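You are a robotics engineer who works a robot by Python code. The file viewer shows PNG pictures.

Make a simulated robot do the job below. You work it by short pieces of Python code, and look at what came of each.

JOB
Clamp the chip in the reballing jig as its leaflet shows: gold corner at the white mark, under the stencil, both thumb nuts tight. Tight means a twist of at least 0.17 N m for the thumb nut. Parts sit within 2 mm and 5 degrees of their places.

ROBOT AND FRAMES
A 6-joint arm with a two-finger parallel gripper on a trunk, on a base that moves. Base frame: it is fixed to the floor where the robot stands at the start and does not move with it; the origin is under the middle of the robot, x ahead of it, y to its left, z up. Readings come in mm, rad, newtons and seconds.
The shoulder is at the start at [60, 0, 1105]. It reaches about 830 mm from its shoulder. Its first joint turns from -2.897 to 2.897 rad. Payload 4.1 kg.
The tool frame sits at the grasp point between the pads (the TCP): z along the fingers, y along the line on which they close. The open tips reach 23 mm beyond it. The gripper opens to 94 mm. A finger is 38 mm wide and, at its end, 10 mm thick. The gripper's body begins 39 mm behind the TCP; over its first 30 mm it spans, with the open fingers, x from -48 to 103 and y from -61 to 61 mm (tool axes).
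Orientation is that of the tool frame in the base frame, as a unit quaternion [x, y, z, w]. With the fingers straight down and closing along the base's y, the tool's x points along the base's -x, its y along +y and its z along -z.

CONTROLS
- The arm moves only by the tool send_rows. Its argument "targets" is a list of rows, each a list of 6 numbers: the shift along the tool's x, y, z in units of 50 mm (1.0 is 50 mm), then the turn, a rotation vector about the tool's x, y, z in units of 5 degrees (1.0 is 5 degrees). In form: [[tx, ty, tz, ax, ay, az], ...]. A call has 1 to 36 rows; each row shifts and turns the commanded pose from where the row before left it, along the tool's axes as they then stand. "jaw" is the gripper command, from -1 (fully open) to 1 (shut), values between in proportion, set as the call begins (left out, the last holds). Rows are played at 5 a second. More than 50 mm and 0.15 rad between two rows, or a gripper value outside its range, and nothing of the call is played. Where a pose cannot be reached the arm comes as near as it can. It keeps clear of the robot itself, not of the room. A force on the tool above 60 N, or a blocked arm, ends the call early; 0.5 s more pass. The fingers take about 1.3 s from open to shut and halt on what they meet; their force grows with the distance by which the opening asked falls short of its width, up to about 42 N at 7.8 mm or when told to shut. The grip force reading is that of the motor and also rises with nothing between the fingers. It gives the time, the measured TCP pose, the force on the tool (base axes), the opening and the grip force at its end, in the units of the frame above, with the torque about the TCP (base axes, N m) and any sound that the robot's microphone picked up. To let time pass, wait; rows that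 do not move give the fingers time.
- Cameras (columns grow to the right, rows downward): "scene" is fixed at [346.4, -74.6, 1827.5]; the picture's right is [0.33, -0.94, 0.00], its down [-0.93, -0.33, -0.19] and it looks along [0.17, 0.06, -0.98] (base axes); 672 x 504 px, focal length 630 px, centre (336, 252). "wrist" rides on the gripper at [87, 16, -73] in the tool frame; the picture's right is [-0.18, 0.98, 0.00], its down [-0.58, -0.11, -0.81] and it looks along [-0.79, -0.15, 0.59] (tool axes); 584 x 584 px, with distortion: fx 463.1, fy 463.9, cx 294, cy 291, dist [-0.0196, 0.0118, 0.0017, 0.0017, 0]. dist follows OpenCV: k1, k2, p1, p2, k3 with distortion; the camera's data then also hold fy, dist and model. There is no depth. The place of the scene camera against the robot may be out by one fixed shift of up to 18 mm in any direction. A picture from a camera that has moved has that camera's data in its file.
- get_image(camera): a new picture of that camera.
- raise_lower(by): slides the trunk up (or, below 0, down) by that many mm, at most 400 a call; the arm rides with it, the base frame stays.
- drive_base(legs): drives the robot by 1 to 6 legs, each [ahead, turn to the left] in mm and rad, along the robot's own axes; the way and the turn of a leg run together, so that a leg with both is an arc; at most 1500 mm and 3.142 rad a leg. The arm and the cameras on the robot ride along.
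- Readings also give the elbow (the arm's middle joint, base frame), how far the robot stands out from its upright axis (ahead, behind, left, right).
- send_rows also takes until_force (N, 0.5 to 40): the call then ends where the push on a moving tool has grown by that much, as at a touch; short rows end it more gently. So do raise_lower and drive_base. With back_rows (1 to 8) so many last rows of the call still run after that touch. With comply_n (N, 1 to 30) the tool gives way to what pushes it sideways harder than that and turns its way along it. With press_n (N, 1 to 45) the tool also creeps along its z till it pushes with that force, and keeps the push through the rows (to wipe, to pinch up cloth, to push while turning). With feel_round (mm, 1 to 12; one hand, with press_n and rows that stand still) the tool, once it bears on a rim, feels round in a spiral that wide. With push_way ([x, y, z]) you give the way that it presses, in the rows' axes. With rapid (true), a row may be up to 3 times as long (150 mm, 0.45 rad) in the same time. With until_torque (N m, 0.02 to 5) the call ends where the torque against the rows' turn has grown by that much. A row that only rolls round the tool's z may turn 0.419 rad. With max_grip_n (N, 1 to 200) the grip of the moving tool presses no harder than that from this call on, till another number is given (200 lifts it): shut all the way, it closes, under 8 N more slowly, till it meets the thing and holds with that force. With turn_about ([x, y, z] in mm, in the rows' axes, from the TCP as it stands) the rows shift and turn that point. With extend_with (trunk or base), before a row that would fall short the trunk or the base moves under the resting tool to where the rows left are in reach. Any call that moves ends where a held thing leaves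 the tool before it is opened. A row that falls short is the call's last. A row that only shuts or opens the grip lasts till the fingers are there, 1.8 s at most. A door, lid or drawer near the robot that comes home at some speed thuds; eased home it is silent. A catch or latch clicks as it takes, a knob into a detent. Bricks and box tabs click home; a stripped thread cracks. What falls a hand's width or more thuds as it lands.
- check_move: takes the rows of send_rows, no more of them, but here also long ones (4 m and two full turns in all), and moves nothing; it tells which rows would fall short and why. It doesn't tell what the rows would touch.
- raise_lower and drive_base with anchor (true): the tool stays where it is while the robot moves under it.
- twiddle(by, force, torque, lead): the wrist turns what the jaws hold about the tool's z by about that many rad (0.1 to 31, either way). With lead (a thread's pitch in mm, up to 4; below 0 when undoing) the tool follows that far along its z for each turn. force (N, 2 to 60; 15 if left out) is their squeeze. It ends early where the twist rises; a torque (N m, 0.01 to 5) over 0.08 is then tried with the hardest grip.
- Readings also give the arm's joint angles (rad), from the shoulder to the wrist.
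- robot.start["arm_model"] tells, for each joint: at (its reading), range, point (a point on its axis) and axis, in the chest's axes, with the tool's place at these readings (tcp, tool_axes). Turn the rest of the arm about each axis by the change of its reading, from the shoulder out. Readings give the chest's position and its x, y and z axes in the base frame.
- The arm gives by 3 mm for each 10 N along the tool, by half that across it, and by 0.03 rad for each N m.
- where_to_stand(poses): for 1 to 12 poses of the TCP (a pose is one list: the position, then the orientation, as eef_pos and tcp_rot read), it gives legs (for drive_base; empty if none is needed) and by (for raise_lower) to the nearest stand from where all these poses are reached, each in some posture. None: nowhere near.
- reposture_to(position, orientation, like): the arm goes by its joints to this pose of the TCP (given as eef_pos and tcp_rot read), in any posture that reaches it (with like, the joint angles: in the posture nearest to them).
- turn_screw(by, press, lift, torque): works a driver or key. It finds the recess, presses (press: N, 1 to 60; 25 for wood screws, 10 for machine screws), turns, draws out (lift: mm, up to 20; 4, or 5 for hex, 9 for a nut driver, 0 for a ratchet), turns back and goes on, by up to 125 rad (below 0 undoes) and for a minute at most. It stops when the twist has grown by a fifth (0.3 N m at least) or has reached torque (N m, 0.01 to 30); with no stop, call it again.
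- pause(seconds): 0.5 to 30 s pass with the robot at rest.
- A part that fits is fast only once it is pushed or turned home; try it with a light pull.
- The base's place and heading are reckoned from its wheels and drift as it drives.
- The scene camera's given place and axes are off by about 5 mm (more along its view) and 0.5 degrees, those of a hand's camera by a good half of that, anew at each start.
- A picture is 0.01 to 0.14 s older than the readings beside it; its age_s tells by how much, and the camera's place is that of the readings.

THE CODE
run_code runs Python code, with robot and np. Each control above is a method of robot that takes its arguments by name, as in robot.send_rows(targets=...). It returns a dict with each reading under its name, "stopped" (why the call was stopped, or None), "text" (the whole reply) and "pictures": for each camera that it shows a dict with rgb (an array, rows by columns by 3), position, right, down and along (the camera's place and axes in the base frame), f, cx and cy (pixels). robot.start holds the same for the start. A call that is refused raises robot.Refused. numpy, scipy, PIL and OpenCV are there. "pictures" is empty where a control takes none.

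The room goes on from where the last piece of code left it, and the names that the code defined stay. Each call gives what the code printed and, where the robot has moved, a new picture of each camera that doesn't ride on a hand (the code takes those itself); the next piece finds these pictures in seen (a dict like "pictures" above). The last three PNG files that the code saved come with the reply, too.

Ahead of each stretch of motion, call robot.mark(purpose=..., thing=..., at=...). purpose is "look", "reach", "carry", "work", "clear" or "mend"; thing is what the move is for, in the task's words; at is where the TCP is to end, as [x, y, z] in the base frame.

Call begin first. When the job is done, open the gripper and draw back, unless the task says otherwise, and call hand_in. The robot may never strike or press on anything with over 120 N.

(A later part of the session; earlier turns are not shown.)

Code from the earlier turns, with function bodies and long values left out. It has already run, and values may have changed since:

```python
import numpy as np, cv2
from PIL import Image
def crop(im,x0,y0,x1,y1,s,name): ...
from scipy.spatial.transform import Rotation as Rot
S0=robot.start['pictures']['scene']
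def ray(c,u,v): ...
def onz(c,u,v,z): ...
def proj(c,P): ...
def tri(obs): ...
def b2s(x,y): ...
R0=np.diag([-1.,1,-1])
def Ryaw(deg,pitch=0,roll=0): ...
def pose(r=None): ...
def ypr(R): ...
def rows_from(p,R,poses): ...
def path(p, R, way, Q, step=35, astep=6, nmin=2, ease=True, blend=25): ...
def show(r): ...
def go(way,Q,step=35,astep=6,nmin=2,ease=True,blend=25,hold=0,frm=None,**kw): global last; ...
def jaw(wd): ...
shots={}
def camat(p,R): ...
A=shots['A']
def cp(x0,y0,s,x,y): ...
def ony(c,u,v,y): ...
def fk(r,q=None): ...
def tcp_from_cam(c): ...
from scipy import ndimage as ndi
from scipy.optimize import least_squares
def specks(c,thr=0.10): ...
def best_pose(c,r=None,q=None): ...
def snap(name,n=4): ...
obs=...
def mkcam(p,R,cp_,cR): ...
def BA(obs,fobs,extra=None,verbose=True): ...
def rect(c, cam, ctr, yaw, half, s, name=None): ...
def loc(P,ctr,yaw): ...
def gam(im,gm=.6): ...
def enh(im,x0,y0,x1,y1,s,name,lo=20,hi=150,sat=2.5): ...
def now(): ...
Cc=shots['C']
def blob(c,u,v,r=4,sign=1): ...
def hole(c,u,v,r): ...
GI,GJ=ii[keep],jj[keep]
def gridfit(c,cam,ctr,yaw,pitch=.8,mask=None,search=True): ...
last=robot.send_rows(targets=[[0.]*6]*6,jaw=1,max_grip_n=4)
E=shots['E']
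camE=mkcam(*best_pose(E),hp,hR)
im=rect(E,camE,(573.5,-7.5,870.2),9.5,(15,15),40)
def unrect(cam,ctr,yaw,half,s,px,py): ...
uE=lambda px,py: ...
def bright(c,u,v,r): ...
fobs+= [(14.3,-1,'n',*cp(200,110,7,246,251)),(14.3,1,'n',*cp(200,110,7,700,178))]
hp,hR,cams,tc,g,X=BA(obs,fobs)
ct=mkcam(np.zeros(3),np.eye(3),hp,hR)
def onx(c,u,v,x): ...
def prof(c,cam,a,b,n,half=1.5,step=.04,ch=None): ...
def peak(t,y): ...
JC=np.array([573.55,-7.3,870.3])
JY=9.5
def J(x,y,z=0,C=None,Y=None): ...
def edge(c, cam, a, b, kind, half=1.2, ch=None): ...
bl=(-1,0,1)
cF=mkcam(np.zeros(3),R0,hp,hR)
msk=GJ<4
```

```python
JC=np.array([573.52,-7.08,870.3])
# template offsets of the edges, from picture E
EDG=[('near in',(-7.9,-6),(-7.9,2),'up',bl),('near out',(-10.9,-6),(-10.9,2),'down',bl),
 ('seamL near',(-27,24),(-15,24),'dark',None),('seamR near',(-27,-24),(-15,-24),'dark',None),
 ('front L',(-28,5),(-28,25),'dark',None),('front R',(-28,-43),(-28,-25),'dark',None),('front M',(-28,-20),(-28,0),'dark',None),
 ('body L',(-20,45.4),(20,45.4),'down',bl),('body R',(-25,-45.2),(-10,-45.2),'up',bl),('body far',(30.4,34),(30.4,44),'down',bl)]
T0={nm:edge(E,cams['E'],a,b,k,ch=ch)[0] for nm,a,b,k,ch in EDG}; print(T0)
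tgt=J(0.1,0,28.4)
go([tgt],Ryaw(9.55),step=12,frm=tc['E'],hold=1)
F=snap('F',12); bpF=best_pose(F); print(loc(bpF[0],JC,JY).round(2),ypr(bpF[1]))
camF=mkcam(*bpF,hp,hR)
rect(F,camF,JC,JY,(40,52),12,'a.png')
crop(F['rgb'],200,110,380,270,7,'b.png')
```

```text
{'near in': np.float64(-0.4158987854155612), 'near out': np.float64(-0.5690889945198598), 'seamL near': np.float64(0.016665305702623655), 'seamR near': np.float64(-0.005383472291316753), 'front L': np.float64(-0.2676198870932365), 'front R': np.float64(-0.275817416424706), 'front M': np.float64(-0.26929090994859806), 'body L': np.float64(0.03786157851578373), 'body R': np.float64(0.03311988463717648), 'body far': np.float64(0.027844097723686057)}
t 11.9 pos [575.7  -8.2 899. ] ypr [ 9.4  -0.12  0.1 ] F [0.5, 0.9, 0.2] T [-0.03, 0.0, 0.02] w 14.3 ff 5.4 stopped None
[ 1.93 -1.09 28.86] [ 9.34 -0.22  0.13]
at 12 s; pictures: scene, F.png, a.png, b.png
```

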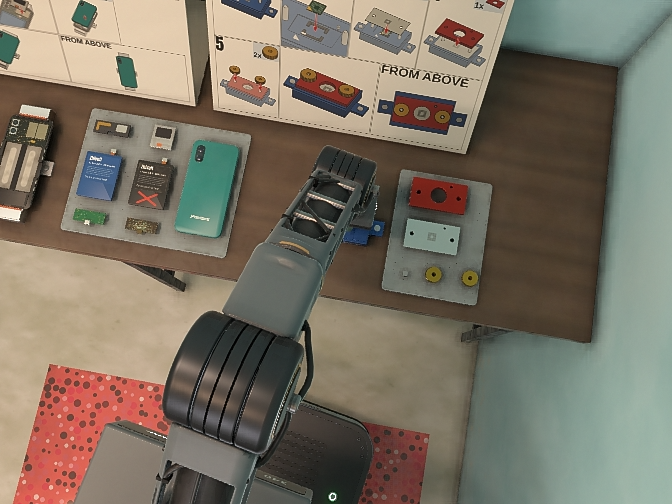

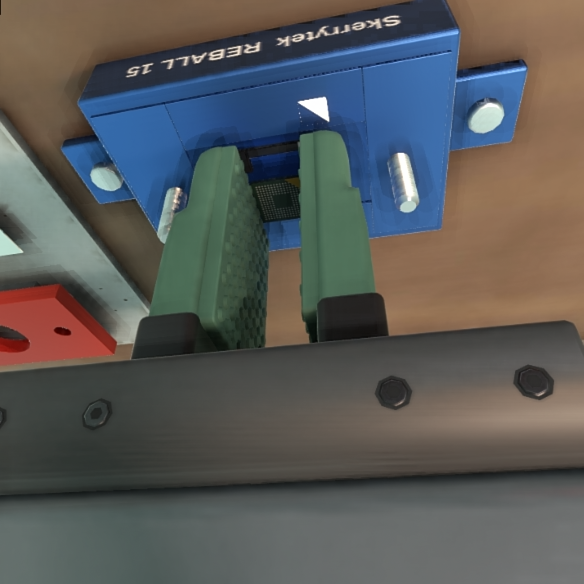

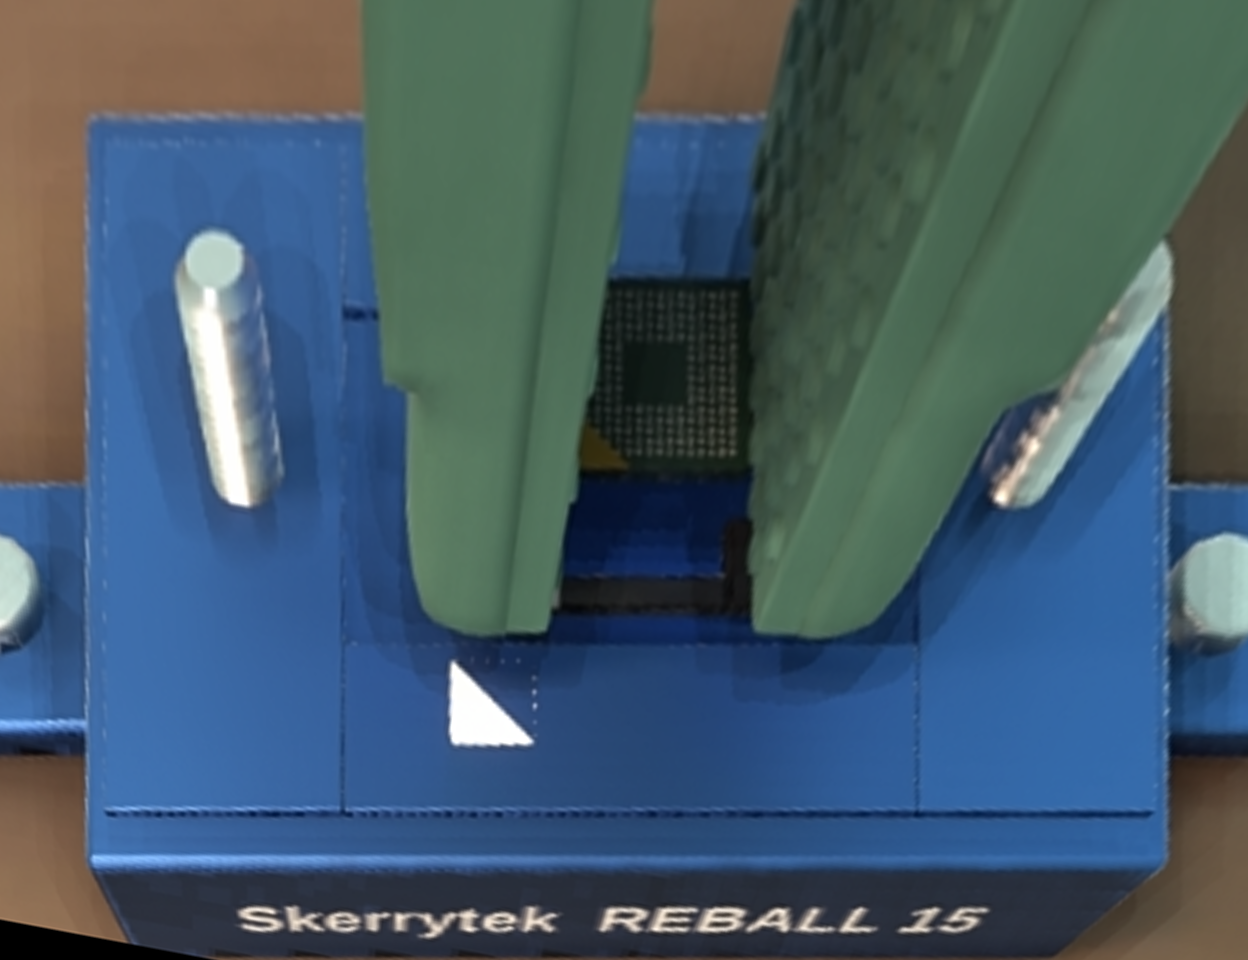

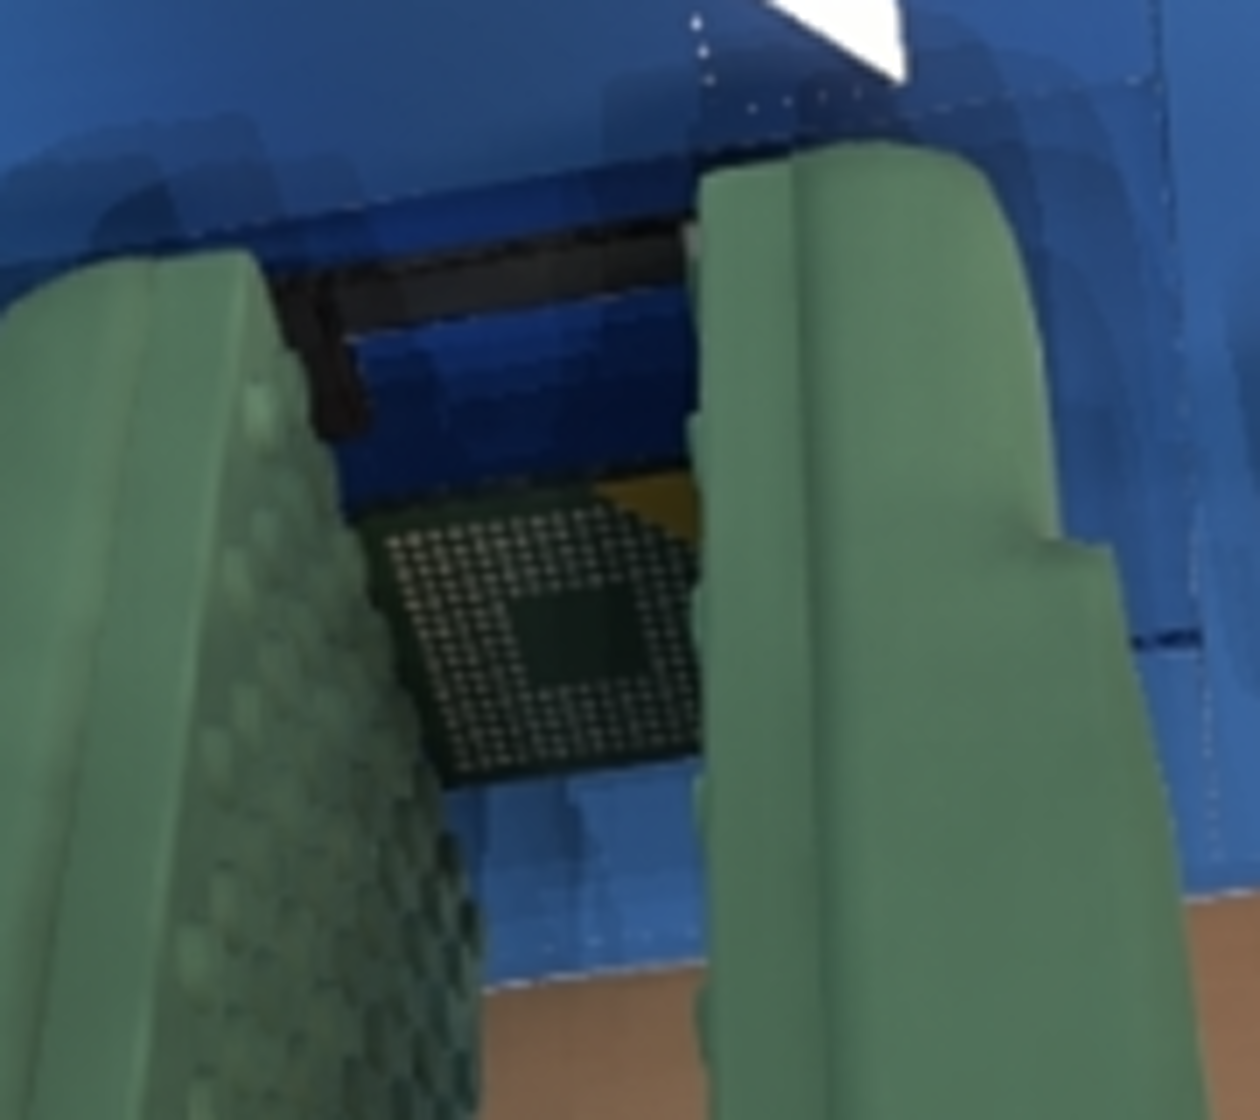

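```python
EDG=[('near in',(-7.9,-6),(-7.9,2),'up',bl),('near out',(-10.9,-6),(-10.9,2),'down',bl),
 ('seamL near',(-27,24),(-15,24),'dark',None),('seamR near',(-27,-24),(-15,-24),'dark',None),
 ('front L',(-28,5),(-28,25),'dark',None),('front R',(-28,-43),(-28,-25),'dark',None),('front M',(-28,-20),(-28,0),'dark',None),
 ('body L',(5,45.4),(25,45.4),'down',bl),('body L2',(-25,45.4),(-12,45.4),'down',bl),('body R',(-25,-45.2),(-12,-45.2),'up',bl),('body far',(30.4,34),(30.4,44),'down',bl),
 ('tri L',(-21,15),(-18,15),'down',None),('tri front',(-22.5,10.5),(-22.5,14),'up',None),('recess far L',(14,21),(14,23.3),'dark',None)]
ZE={'near out':-.8,'front L':-.5,'front R':-.5,'front M':-.5,'body L':-1.3,'body L2':-1.3,'body R':-1.3,'body far':-1.3,'recess far L':-.5,'near in':-.3}
def e3(nm,q): return (q[0],q[1],ZE.get(nm,0))
T0={nm:edge(E,cams['E'],e3(nm,a),e3(nm,b),k,ch=ch)[0] for nm,a,b,k,ch in EDG}; print({k:round(v,2) for k,v in T0.items()})
def track(c,skip=(),verbose=True,init=None):
    p,R=best_pose(c); x=np.zeros(6) if init is None else np.array(init,float)
    def cam_(x): return mkcam(p+x[:3],Rot.from_rotvec(np.radians(x[3:])).as_matrix()@R,hp,hR)
    for it in range(3):
        cm=cam_(x); M=[]
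        for nm,a,b,k,ch in EDG:
            if nm in skip: continue
            o,s=edge(c,cm,e3(nm,a),e3(nm,b),k,half=1.5 if it==0 else .7,ch=ch)
            ax=0 if a[0]==b[0] else 1; m=(np.array(e3(nm,a),float)+e3(nm,b))/2; z=m[2]; want=m[ax]+T0[nm]; m[ax]+=o
            M.append((nm,proj(cm,J(*m))[0],z,ax,want))
        def res(x):
            cm=cam_(x); return np.r_[[(loc(onz(cm,*uv,JC[2]+z),JC,JY)[ax]-want)/.06 for nm,uv,z,ax,want in M],x[:3]/.6,x[3:]/.08]
        s=least_squares(res,x,loss='soft_l1'); x=s.x
    pp=p+x[:3]; RR=Rot.from_rotvec(np.radians(x[3:])).as_matrix()@R
    if verbose: print('corr',x.round(2),{m[0]:round(r*.06,2) for m,r in zip(M,s.fun)})
    return pp,RR
CHIP=np.array([0.1,0,21.2])
pF,RF=track(F); print('tcp',loc(pF,JC,JY).round(2),ypr(RF),'chip',loc(pF+RF@CHIP,JC,JY).round(2))
print(gridfit(F,cF,(0,-.1,-21.2),0,.8,mask=msk))
```

```text
{'near in': np.float64(-0.25), 'near out': np.float64(-0.15), 'seamL near': np.float64(0.02), 'seamR near': np.float64(-0.01), 'front L': np.float64(-0.06), 'front R': np.float64(-0.07), 'front M': np.float64(-0.07), 'body L': np.float64(0.39), 'body L2': np.float64(0.31), 'body R': np.float64(-0.57), 'body far': np.float64(1.1), 'tri L': np.float64(0.06), 'tri front': np.float64(-0.04), 'recess far L': np.float64(-0.08)}
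corr [-0.83  0.47  0.52 -0.01  0.01 -0.  ] {'near in': np.float64(-0.01), 'near out': np.float64(-0.09), 'seamL near': np.float64(0.04), 'seamR near': np.float64(-0.06), 'front L': np.float64(-0.01), 'front R': np.float64(0.01), 'front M': np.float64(0.01), 'body L': np.float64(0.01), 'body L2': np.float64(-0.05), 'body R': np.float64(0.03), 'body far': np.float64(-0.01), 'tri L': np.float64(0.01), 'tri front': np.float64(0.03), 'recess far L': np.float64(0.04)}
tcp [ 1.19 -0.49 29.38] [ 9.34 -0.22  0.13] chip [ 1.17 -0.44  8.18]
(array([-5.60375143e-02,  7.35826151e-04, -7.13150580e-02,  8.02515430e-01]), np.float64(-17.04515046035467))
at 12 s; pictures: none, as the robot has not moved
```

```python
def nudge(dj,hold=2,R=None,dyaw=0,n=1,**kw):
    global last
    R=pose()[1] if R is None else R
    d=Rot.from_euler('z',JY,degrees=True).apply(dj); t=R.T@d/50/n
    rows=[[float(t[0]),float(t[1]),float(t[2]),0.,0.,float(-dyaw/5/n)]]*n+[[0.]*6]*hold
    last=robot.send_rows(targets=rows,**kw); show(last); return last
CHIP=np.array([0.2,0,21.05])
nudge([-1.0,0.45,-1.7],hold=1)
G=snap('G',12); print('reading',loc(best_pose(G)[0],JC,JY).round(2))
pG,RG=track(G); print('tcp',loc(pG,JC,JY).round(2),ypr(RG),'chip',loc(pG+RG@CHIP,JC,JY).round(2))
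crop(G['rgb'],200,110,380,270,7,'b.png')
```

```text
t 12.5 pos [573.8  -7.4 898.4] ypr [ 9.4  -0.12  0.1 ] F [0.6, -0.8, -0.9] T [-0.01, 0.0, -0.01] w 14.3 ff 5.2 stopped None
reading [ 0.52 -0.61 27.78]
corr [-0.65  0.57 -0.39 -0.02  0.03  0.  ] {'near in': np.float64(0.01), 'near out': np.float64(-0.09), 'seamL near': np.float64(0.06), 'seamR near': np.float64(-0.08), 'front L': np.float64(-0.03), 'front R': np.float64(0.01), 'front M': np.float64(0.0), 'body L': np.float64(0.01), 'body L2': np.float64(-0.07), 'body R': np.float64(0.04), 'body far': np.float64(-0.01), 'tri L': np.float64(0.0), 'tri front': np.float64(0.02), 'recess far L': np.float64(0.11)}
tcp [-0.03  0.06 27.39] [ 9.36 -0.26  0.1 ] chip [-0.14  0.1   6.34]
at 13 s; pictures: scene, G.png, b.png
```

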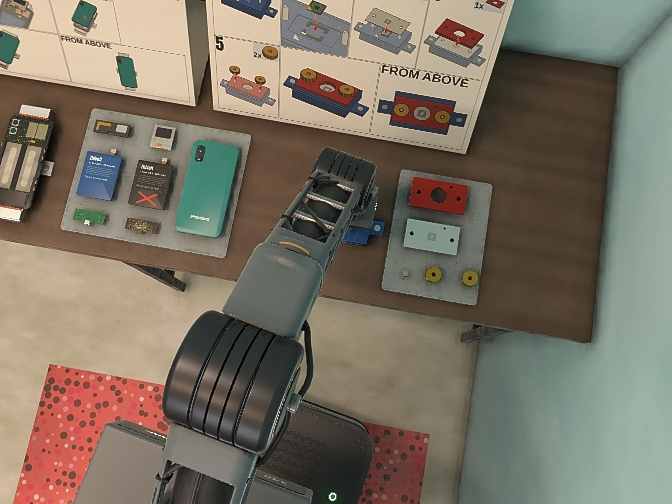

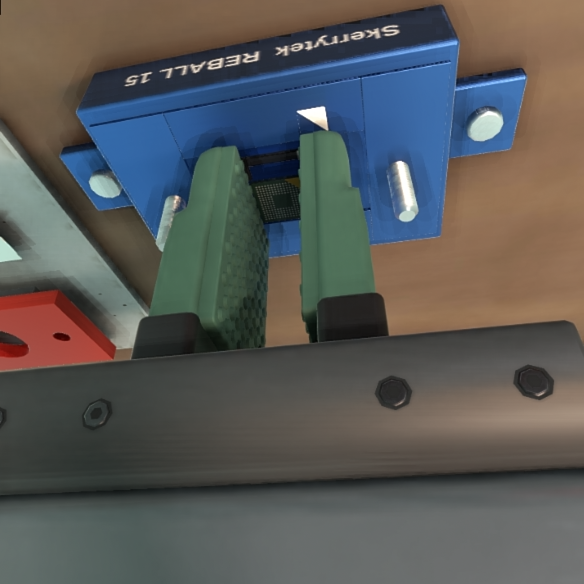

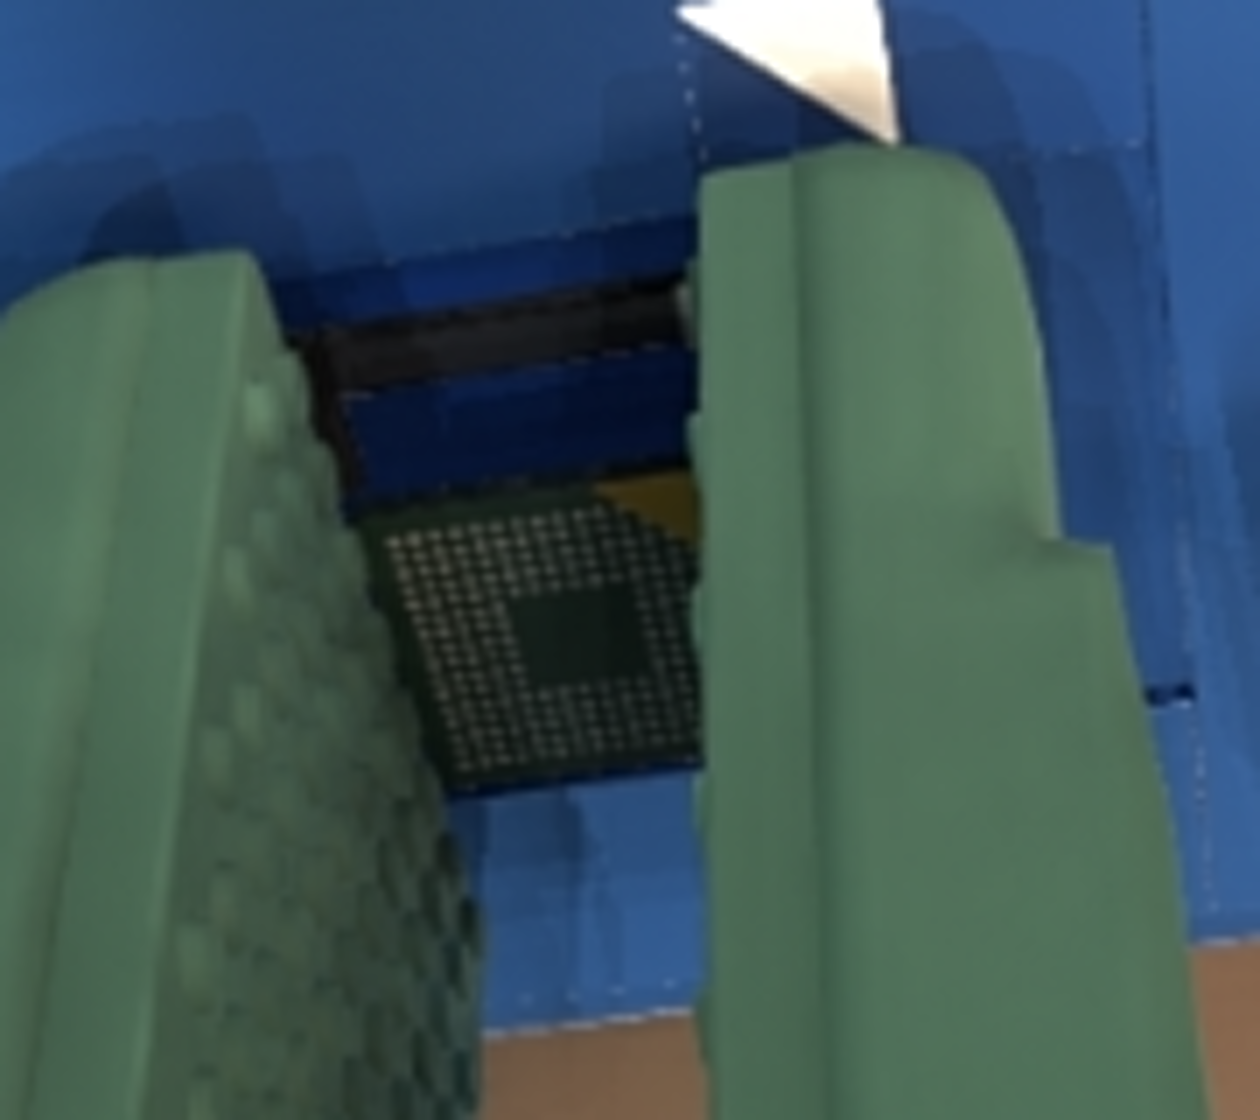

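```python
robot.mark(purpose='clear',thing='chip',at=[float(v) for v in pG.round(1)])
last=robot.send_rows(targets=[[0.]*6],jaw=jaw(21)); show(last); print(last['text'])
H=snap('H',12)
pH,RH=track(H,skip=('tri L','recess far L','near in')); print('tcp',loc(pH,JC,JY).round(2),ypr(RH))
camH=mkcam(pH,RH,hp,hR)
crop(gam(H['rgb'],.7),200,110,380,270,7,'b.png')
Image.fromarray(gam(rect(H,camH,JC,JY,(15,15),36))).save('a.png')
```

```text
t 13.5 pos [573.8  -7.4 898.4] ypr [ 9.4  -0.12  0.1 ] F [0.6, -0.1, 0.2] T [0.0, 0.02, -0.01] w 20.8 ff 0.0 stopped None
time: 13.5
eef_pos: [573.8, -7.4, 898.4]
tcp_rot: [-0.082, 0.997, 0.001, 0.001]
wrist_force: [0.6, -0.1, 0.2]
mean force: [-0.25, 0.19, -0.16]
ft_torque: [0.0, 0.02, -0.01]
width: 20.8
finger_force: 0.0
joint angles: [0.016, 0.82, 0.0, 1.553, 0.005, 0.763, -0.182]
elbow: [313.4, -1.6, 1290.6]
joints allow a turn about the tool's z of: [3.142, -2.793]
trunk travel left (down, up): [-535.0, 55.0]
robot x, y, heading: [1.9, 0.4, -0.002]
stands out: [623.0, 255.0, 271.0, 268.0]
chest position: [0.3, 0.0, 1105.4]
chest axes: [[1.0, 0.0, 0.0], [0.0, 1.0, -0.0001], [0.0, 0.0001, 1.0]]
corr [-0.58  0.58 -0.35 -0.02  0.02 -0.02] {'near out': np.float64(-0.08), 'seamL near': np.float64(0.06), 'seamR near': np.float64(-0.07), 'front L': np.float64(-0.02), 'front R': np.float64(0.01), 'front M': np.float64(0.01), 'body L': np.float64(0.02), 'body L2': np.float64(-0.06), 'body R': np.float64(0.03), 'body far': np.float64(0.02), 'tri front': np.float64(0.04)}
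tcp [ 0.05  0.09 27.42] [ 9.34 -0.27  0.1 ]
at 14 s; pictures: scene, H.png, b.png, a.png
```

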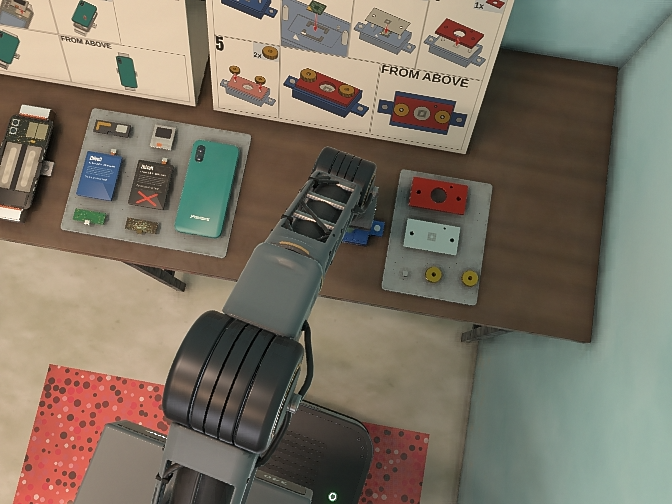

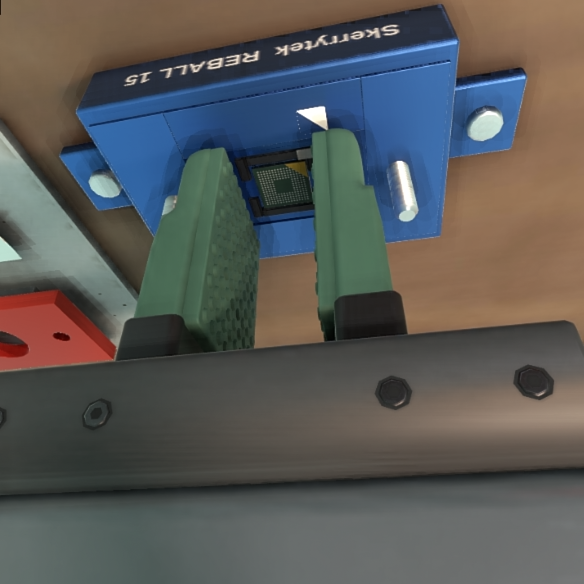

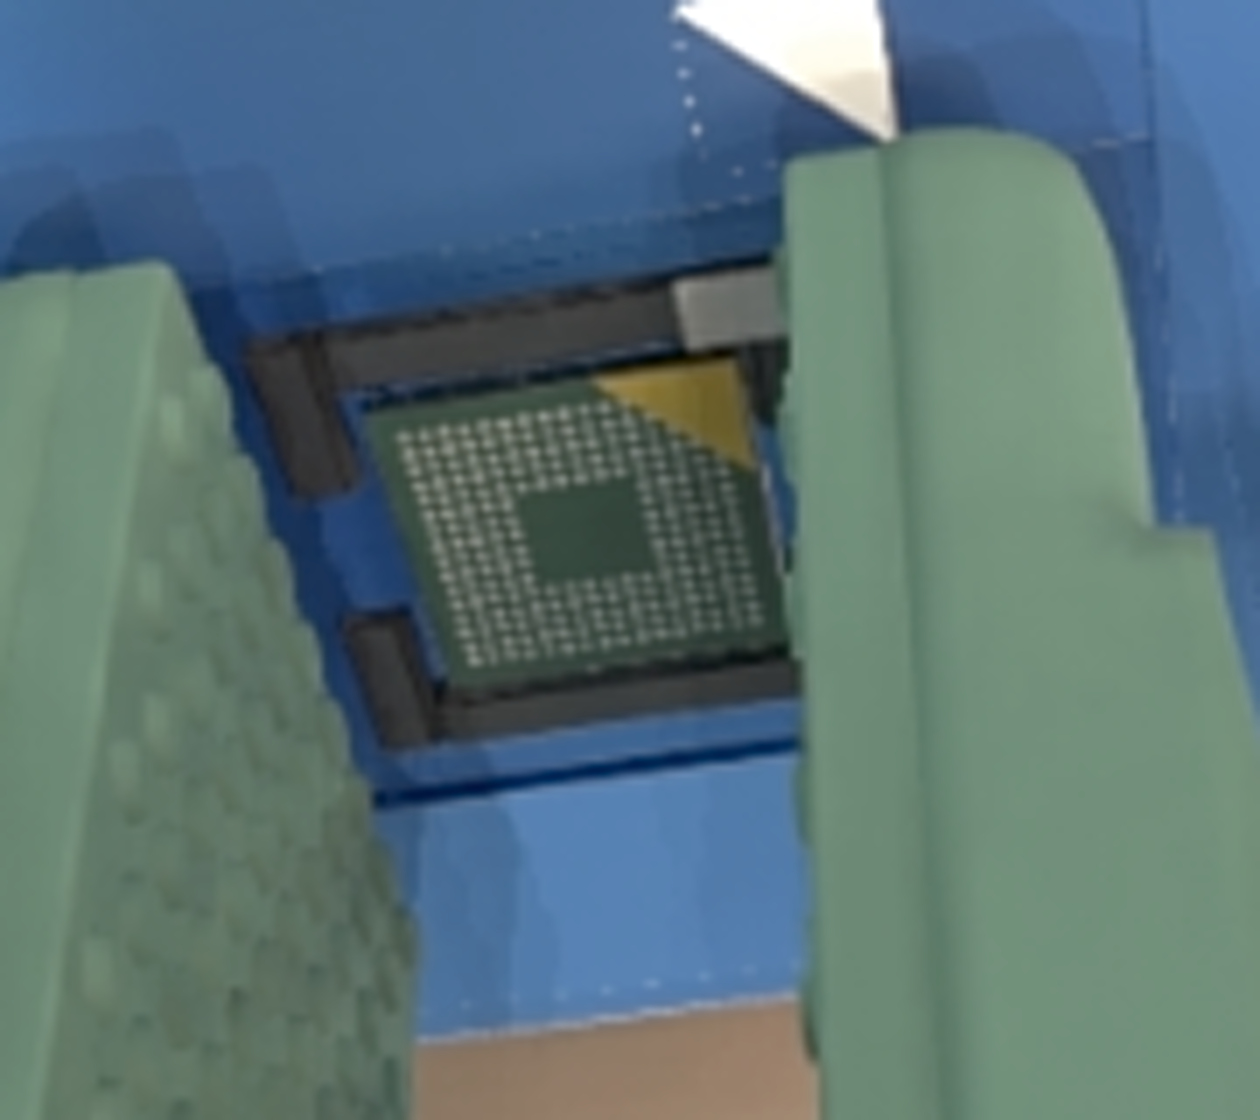

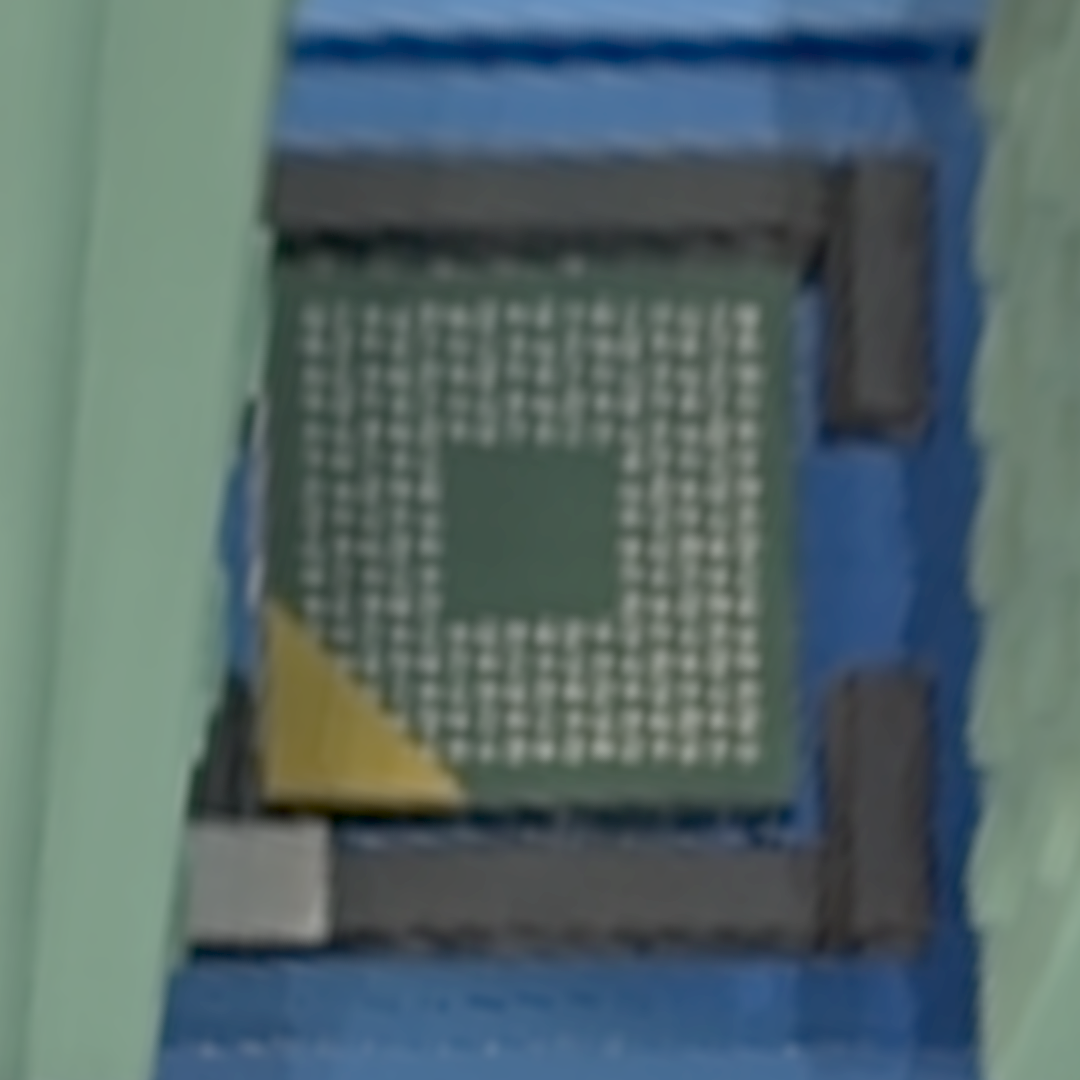

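```python
x,f_=gridfit(H,camH,J(0.15,0.25,0),JY,.8); print('chip in jig',loc([x[0],x[1],JC[2]],JC,JY).round(2),x[2:],f_)
for m,nm in((GI>0,'far'),(GI<0,'near'),(GJ>0,'L'),(GJ<0,'R')):
    print(nm,gridfit(H,camH,(x[0],x[1],JC[2]),x[2],x[3],mask=m,search=False)[0].round(4))
SC=np.array([597.7,-150.4,861.2]); RC=np.array([663.4,-139.4,868.1])
Image.fromarray(np.vstack([rect(S0,cams['S'],SC,9.4,(30,52),10),rect(A,cams['A'],SC,9.4,(30,52),10)])).save('a.png')
Image.fromarray(np.vstack([rect(S0,cams['S'],RC,9.1,(30,52),10),rect(A,cams['A'],RC,9.1,(30,52),10)])).save('b.png')
```

```text
chip in jig [0.2  0.26 0.  ] [9.53241187 0.80326633] -24.74245524654961
far [573.6704  -6.7924   9.5626   0.8035]
near [573.6784  -6.793    9.4852   0.8035]
L [573.679   -6.7935   9.5494   0.8034]
R [573.6698  -6.7868   9.5564   0.8038]
at 14 s; pictures: a.png, b.png
```

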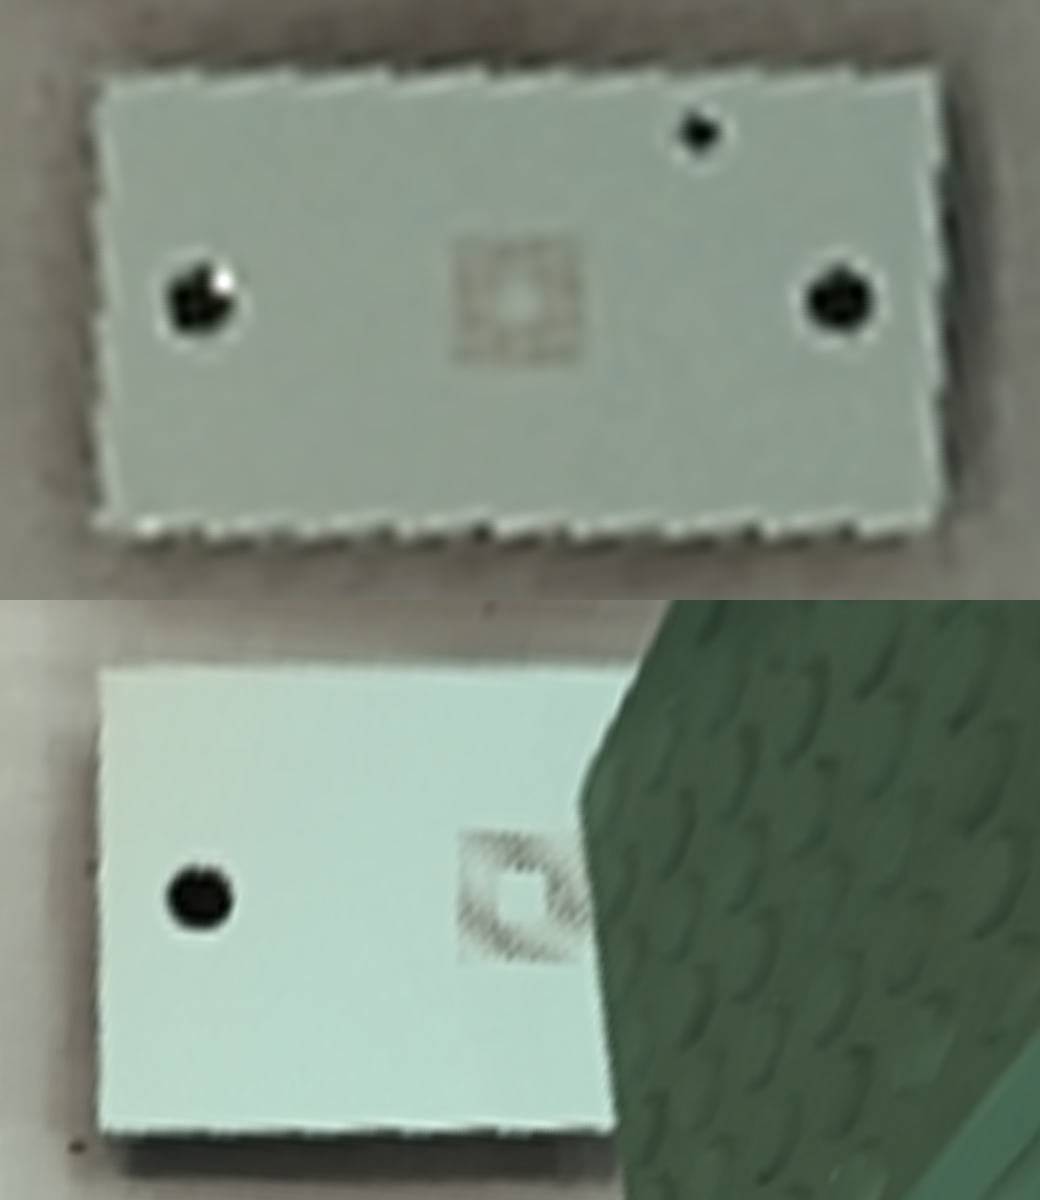

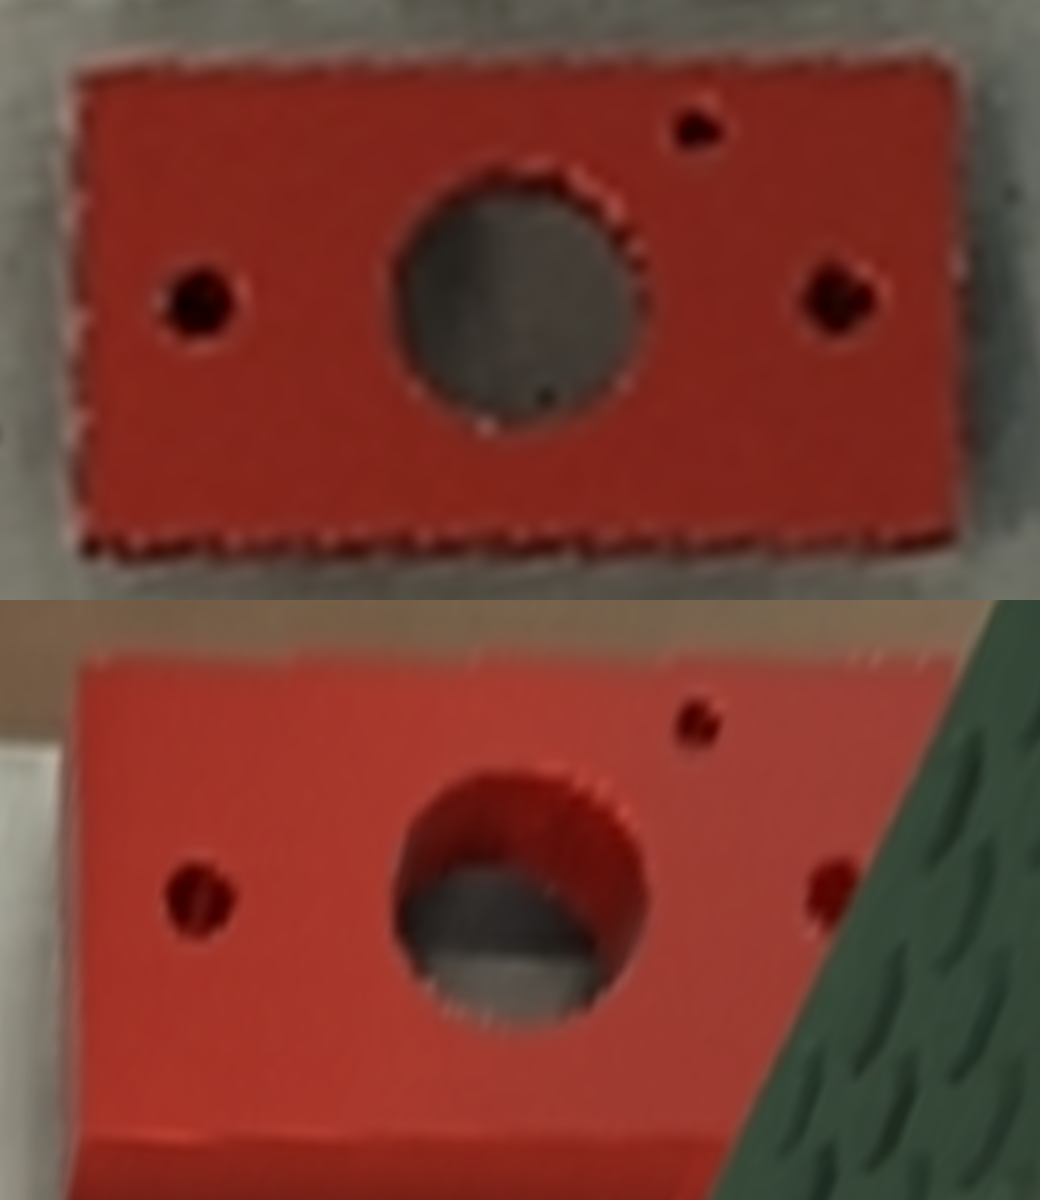

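```python
robot.mark(purpose='clear',thing='chip',at=[574,-10,925])
go([(573.5,-7.2,914),(574.5,-12,925)],Ryaw(9.4),step=16,nmin=2,frm=(pH,RH),jaw=jaw(32))
robot.mark(purpose='reach',thing='stencil',at=[597.7,-150.4,882])
go([(593,-128,929),(597.7,-150.4,915),(597.7,-150.4,896)],Ryaw(9.4),step=34,frm=now(),jaw=-1)
I=snap('I',8); bpI=best_pose(I); print(bpI[0].round(2),ypr(bpI[1]))
camI=mkcam(*bpI,hp,hR)
rect(I,camI,SC,9.4,(36,56),12,'a.png')
```

```text
t 14.6 pos [574.4 -12.6 923.9] ypr [9.29 0.1  0.12] F [0.0, -0.3, 0.4] T [0.0, 0.06, 0.01] w 31.6 ff 0.2 stopped None
t 16.4 pos [ 597.3 -150.3  895.3] ypr [ 9.52 -0.33 -0.14] F [-0.8, 0.3, -0.5] T [0.01, -0.06, -0.03] w 93.9 ff 0.1 stopped None
[ 597.59 -150.11  895.66] [ 9.42 -0.32 -0.11]
at 16 s; pictures: scene, I.png, a.png
```

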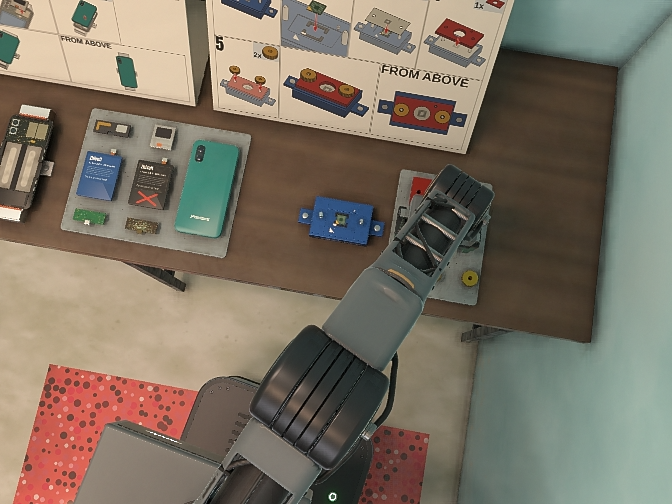

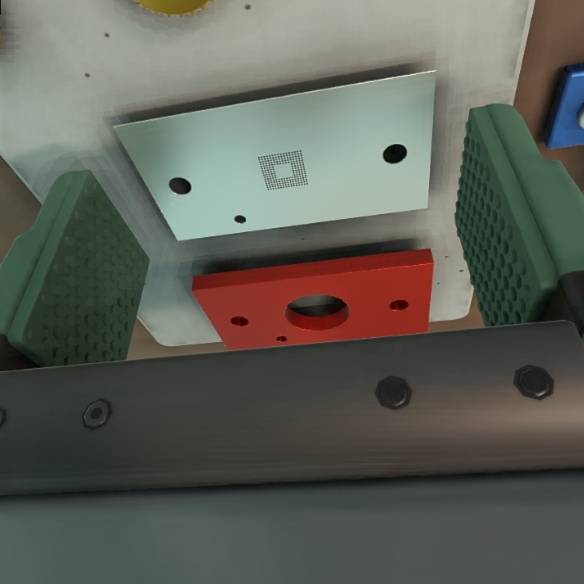

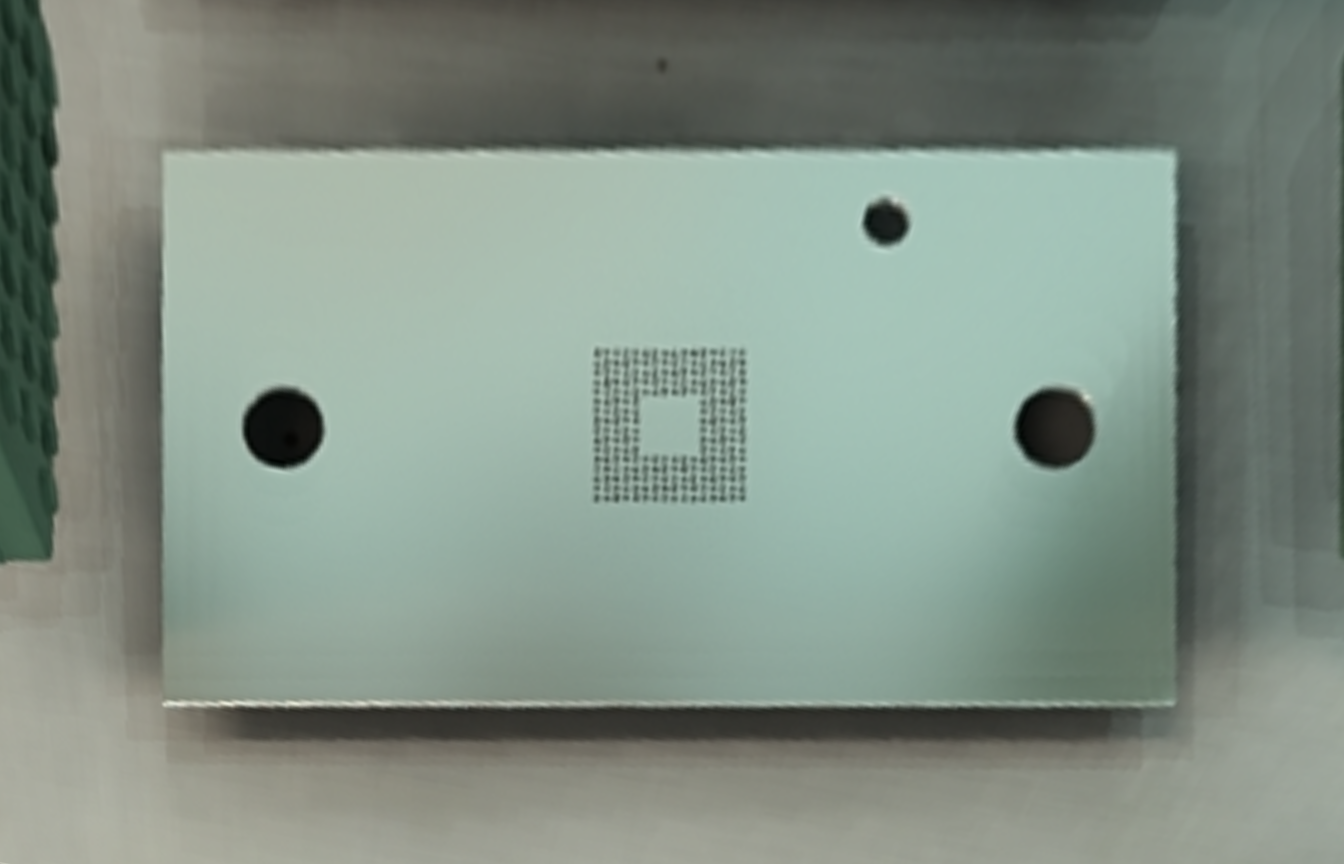

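```python
go([(597.9,-150.2,882.9)],Ryaw(9.4,-0.15,-0.05),step=8,frm=bpI)
last=robot.send_rows(targets=[[0.]*6],jaw=1,max_grip_n=6); show(last)
K=snap('K',8); bpK=best_pose(K); print(bpK[0].round(2),ypr(bpK[1]))
rect(K,cF,(0,0,-21.5),0,(36,56),12,'a.png')
```

```text
t 17.3 pos [ 597.4 -150.3  882.2] ypr [ 9.52 -0.33 -0.14] F [-0.2, 0.1, 0.6] T [0.0, -0.01, -0.03] w 93.9 ff 0.1 stopped None
t 19.4 pos [ 597.  -150.2  882.4] ypr [ 9.4   0.25 -0.21] F [0.5, -0.2, 0.1] T [0.01, -0.02, 0.0] w 83.5 ff 4.8 stopped None
[ 597.93 -149.96  882.62] [ 9.38  0.19 -0.16]
at 19 s; pictures: scene, K.png, a.png
```

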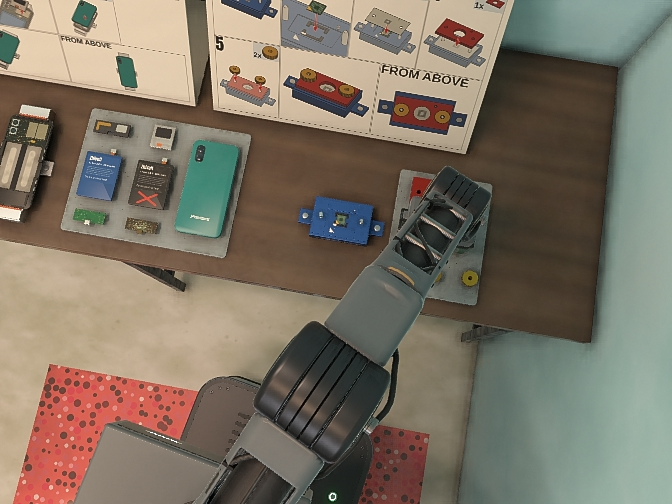

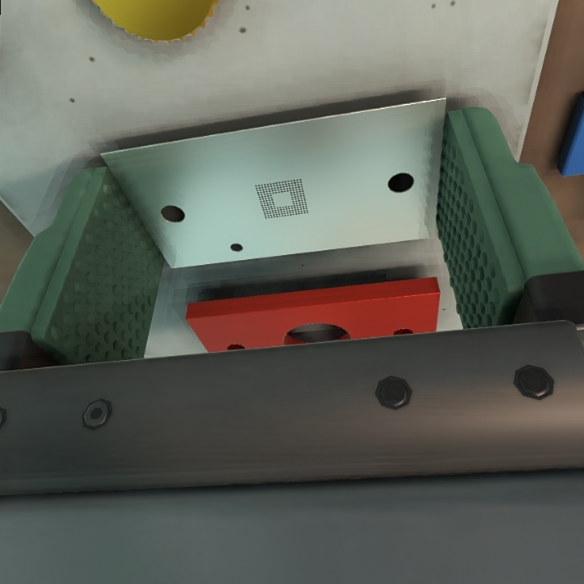

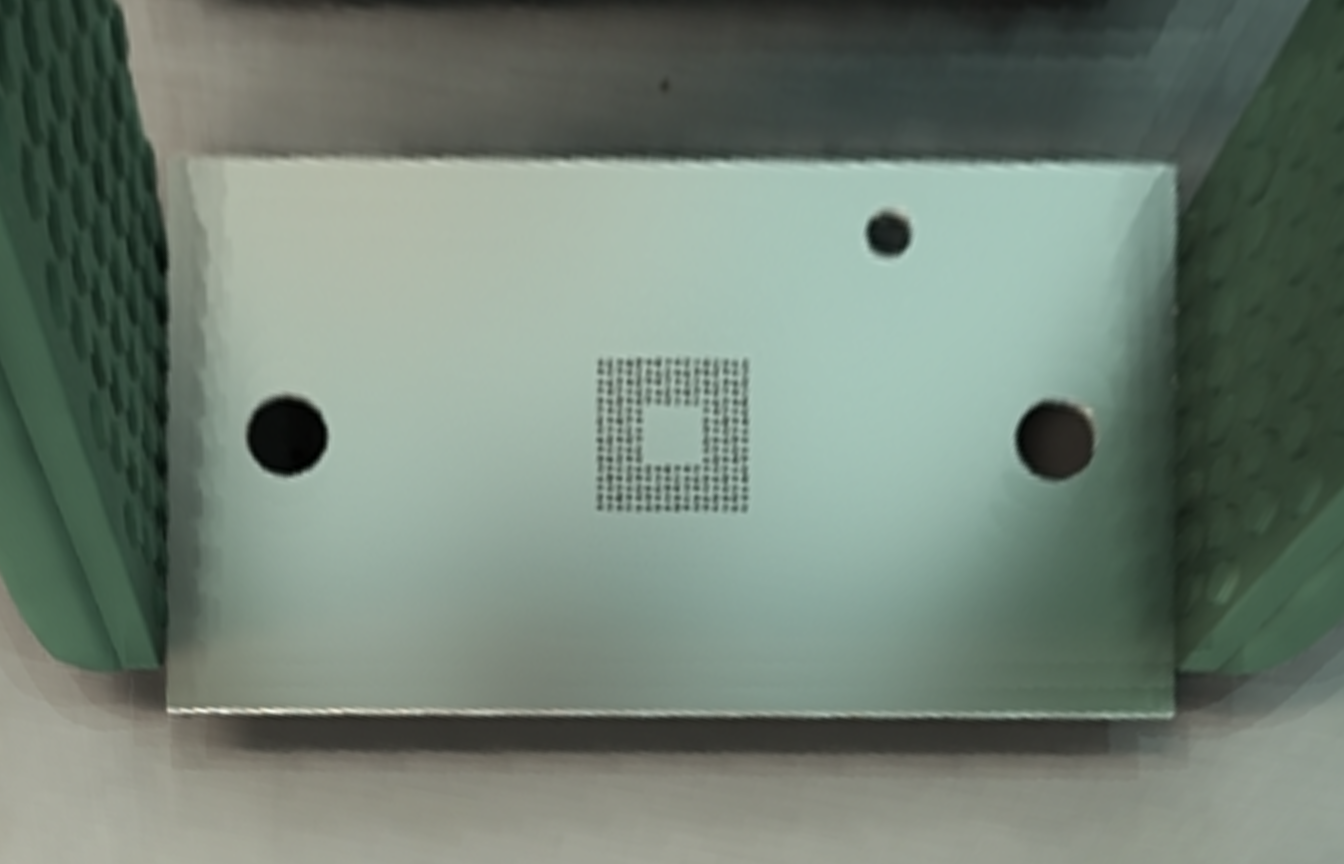

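```python
robot.mark(purpose='carry',thing='stencil',at=[574,-7,894])
t1=J(0.4,0,43)
go([(597.5,-149,922),(t1[0],t1[1],927),t1],Ryaw(9.7),step=32,frm=bpK,hold=1,blend=22)
L=snap('L',10); bpL=best_pose(L); print('reading',loc(bpL[0],JC,JY).round(2),ypr(bpL[1]))
rect(L,mkcam(*bpL,hp,hR),JC,JY,(40,52),12,'a.png')
rect(L,cF,(0,0,-21.5),0,(36,56),12,'b.png')
```

```text
t 21.4 pos [571.4  -7.1 913.9] ypr [9.87 0.23 0.02] F [-0.6, -0.8, -0.7] T [-0.02, 0.01, -0.01] w 83.5 ff 5.5 stopped None
reading [-1.07  0.61 44.33] [9.88 0.19 0.09]
at 21 s; pictures: scene, L.png, a.png, b.png
```

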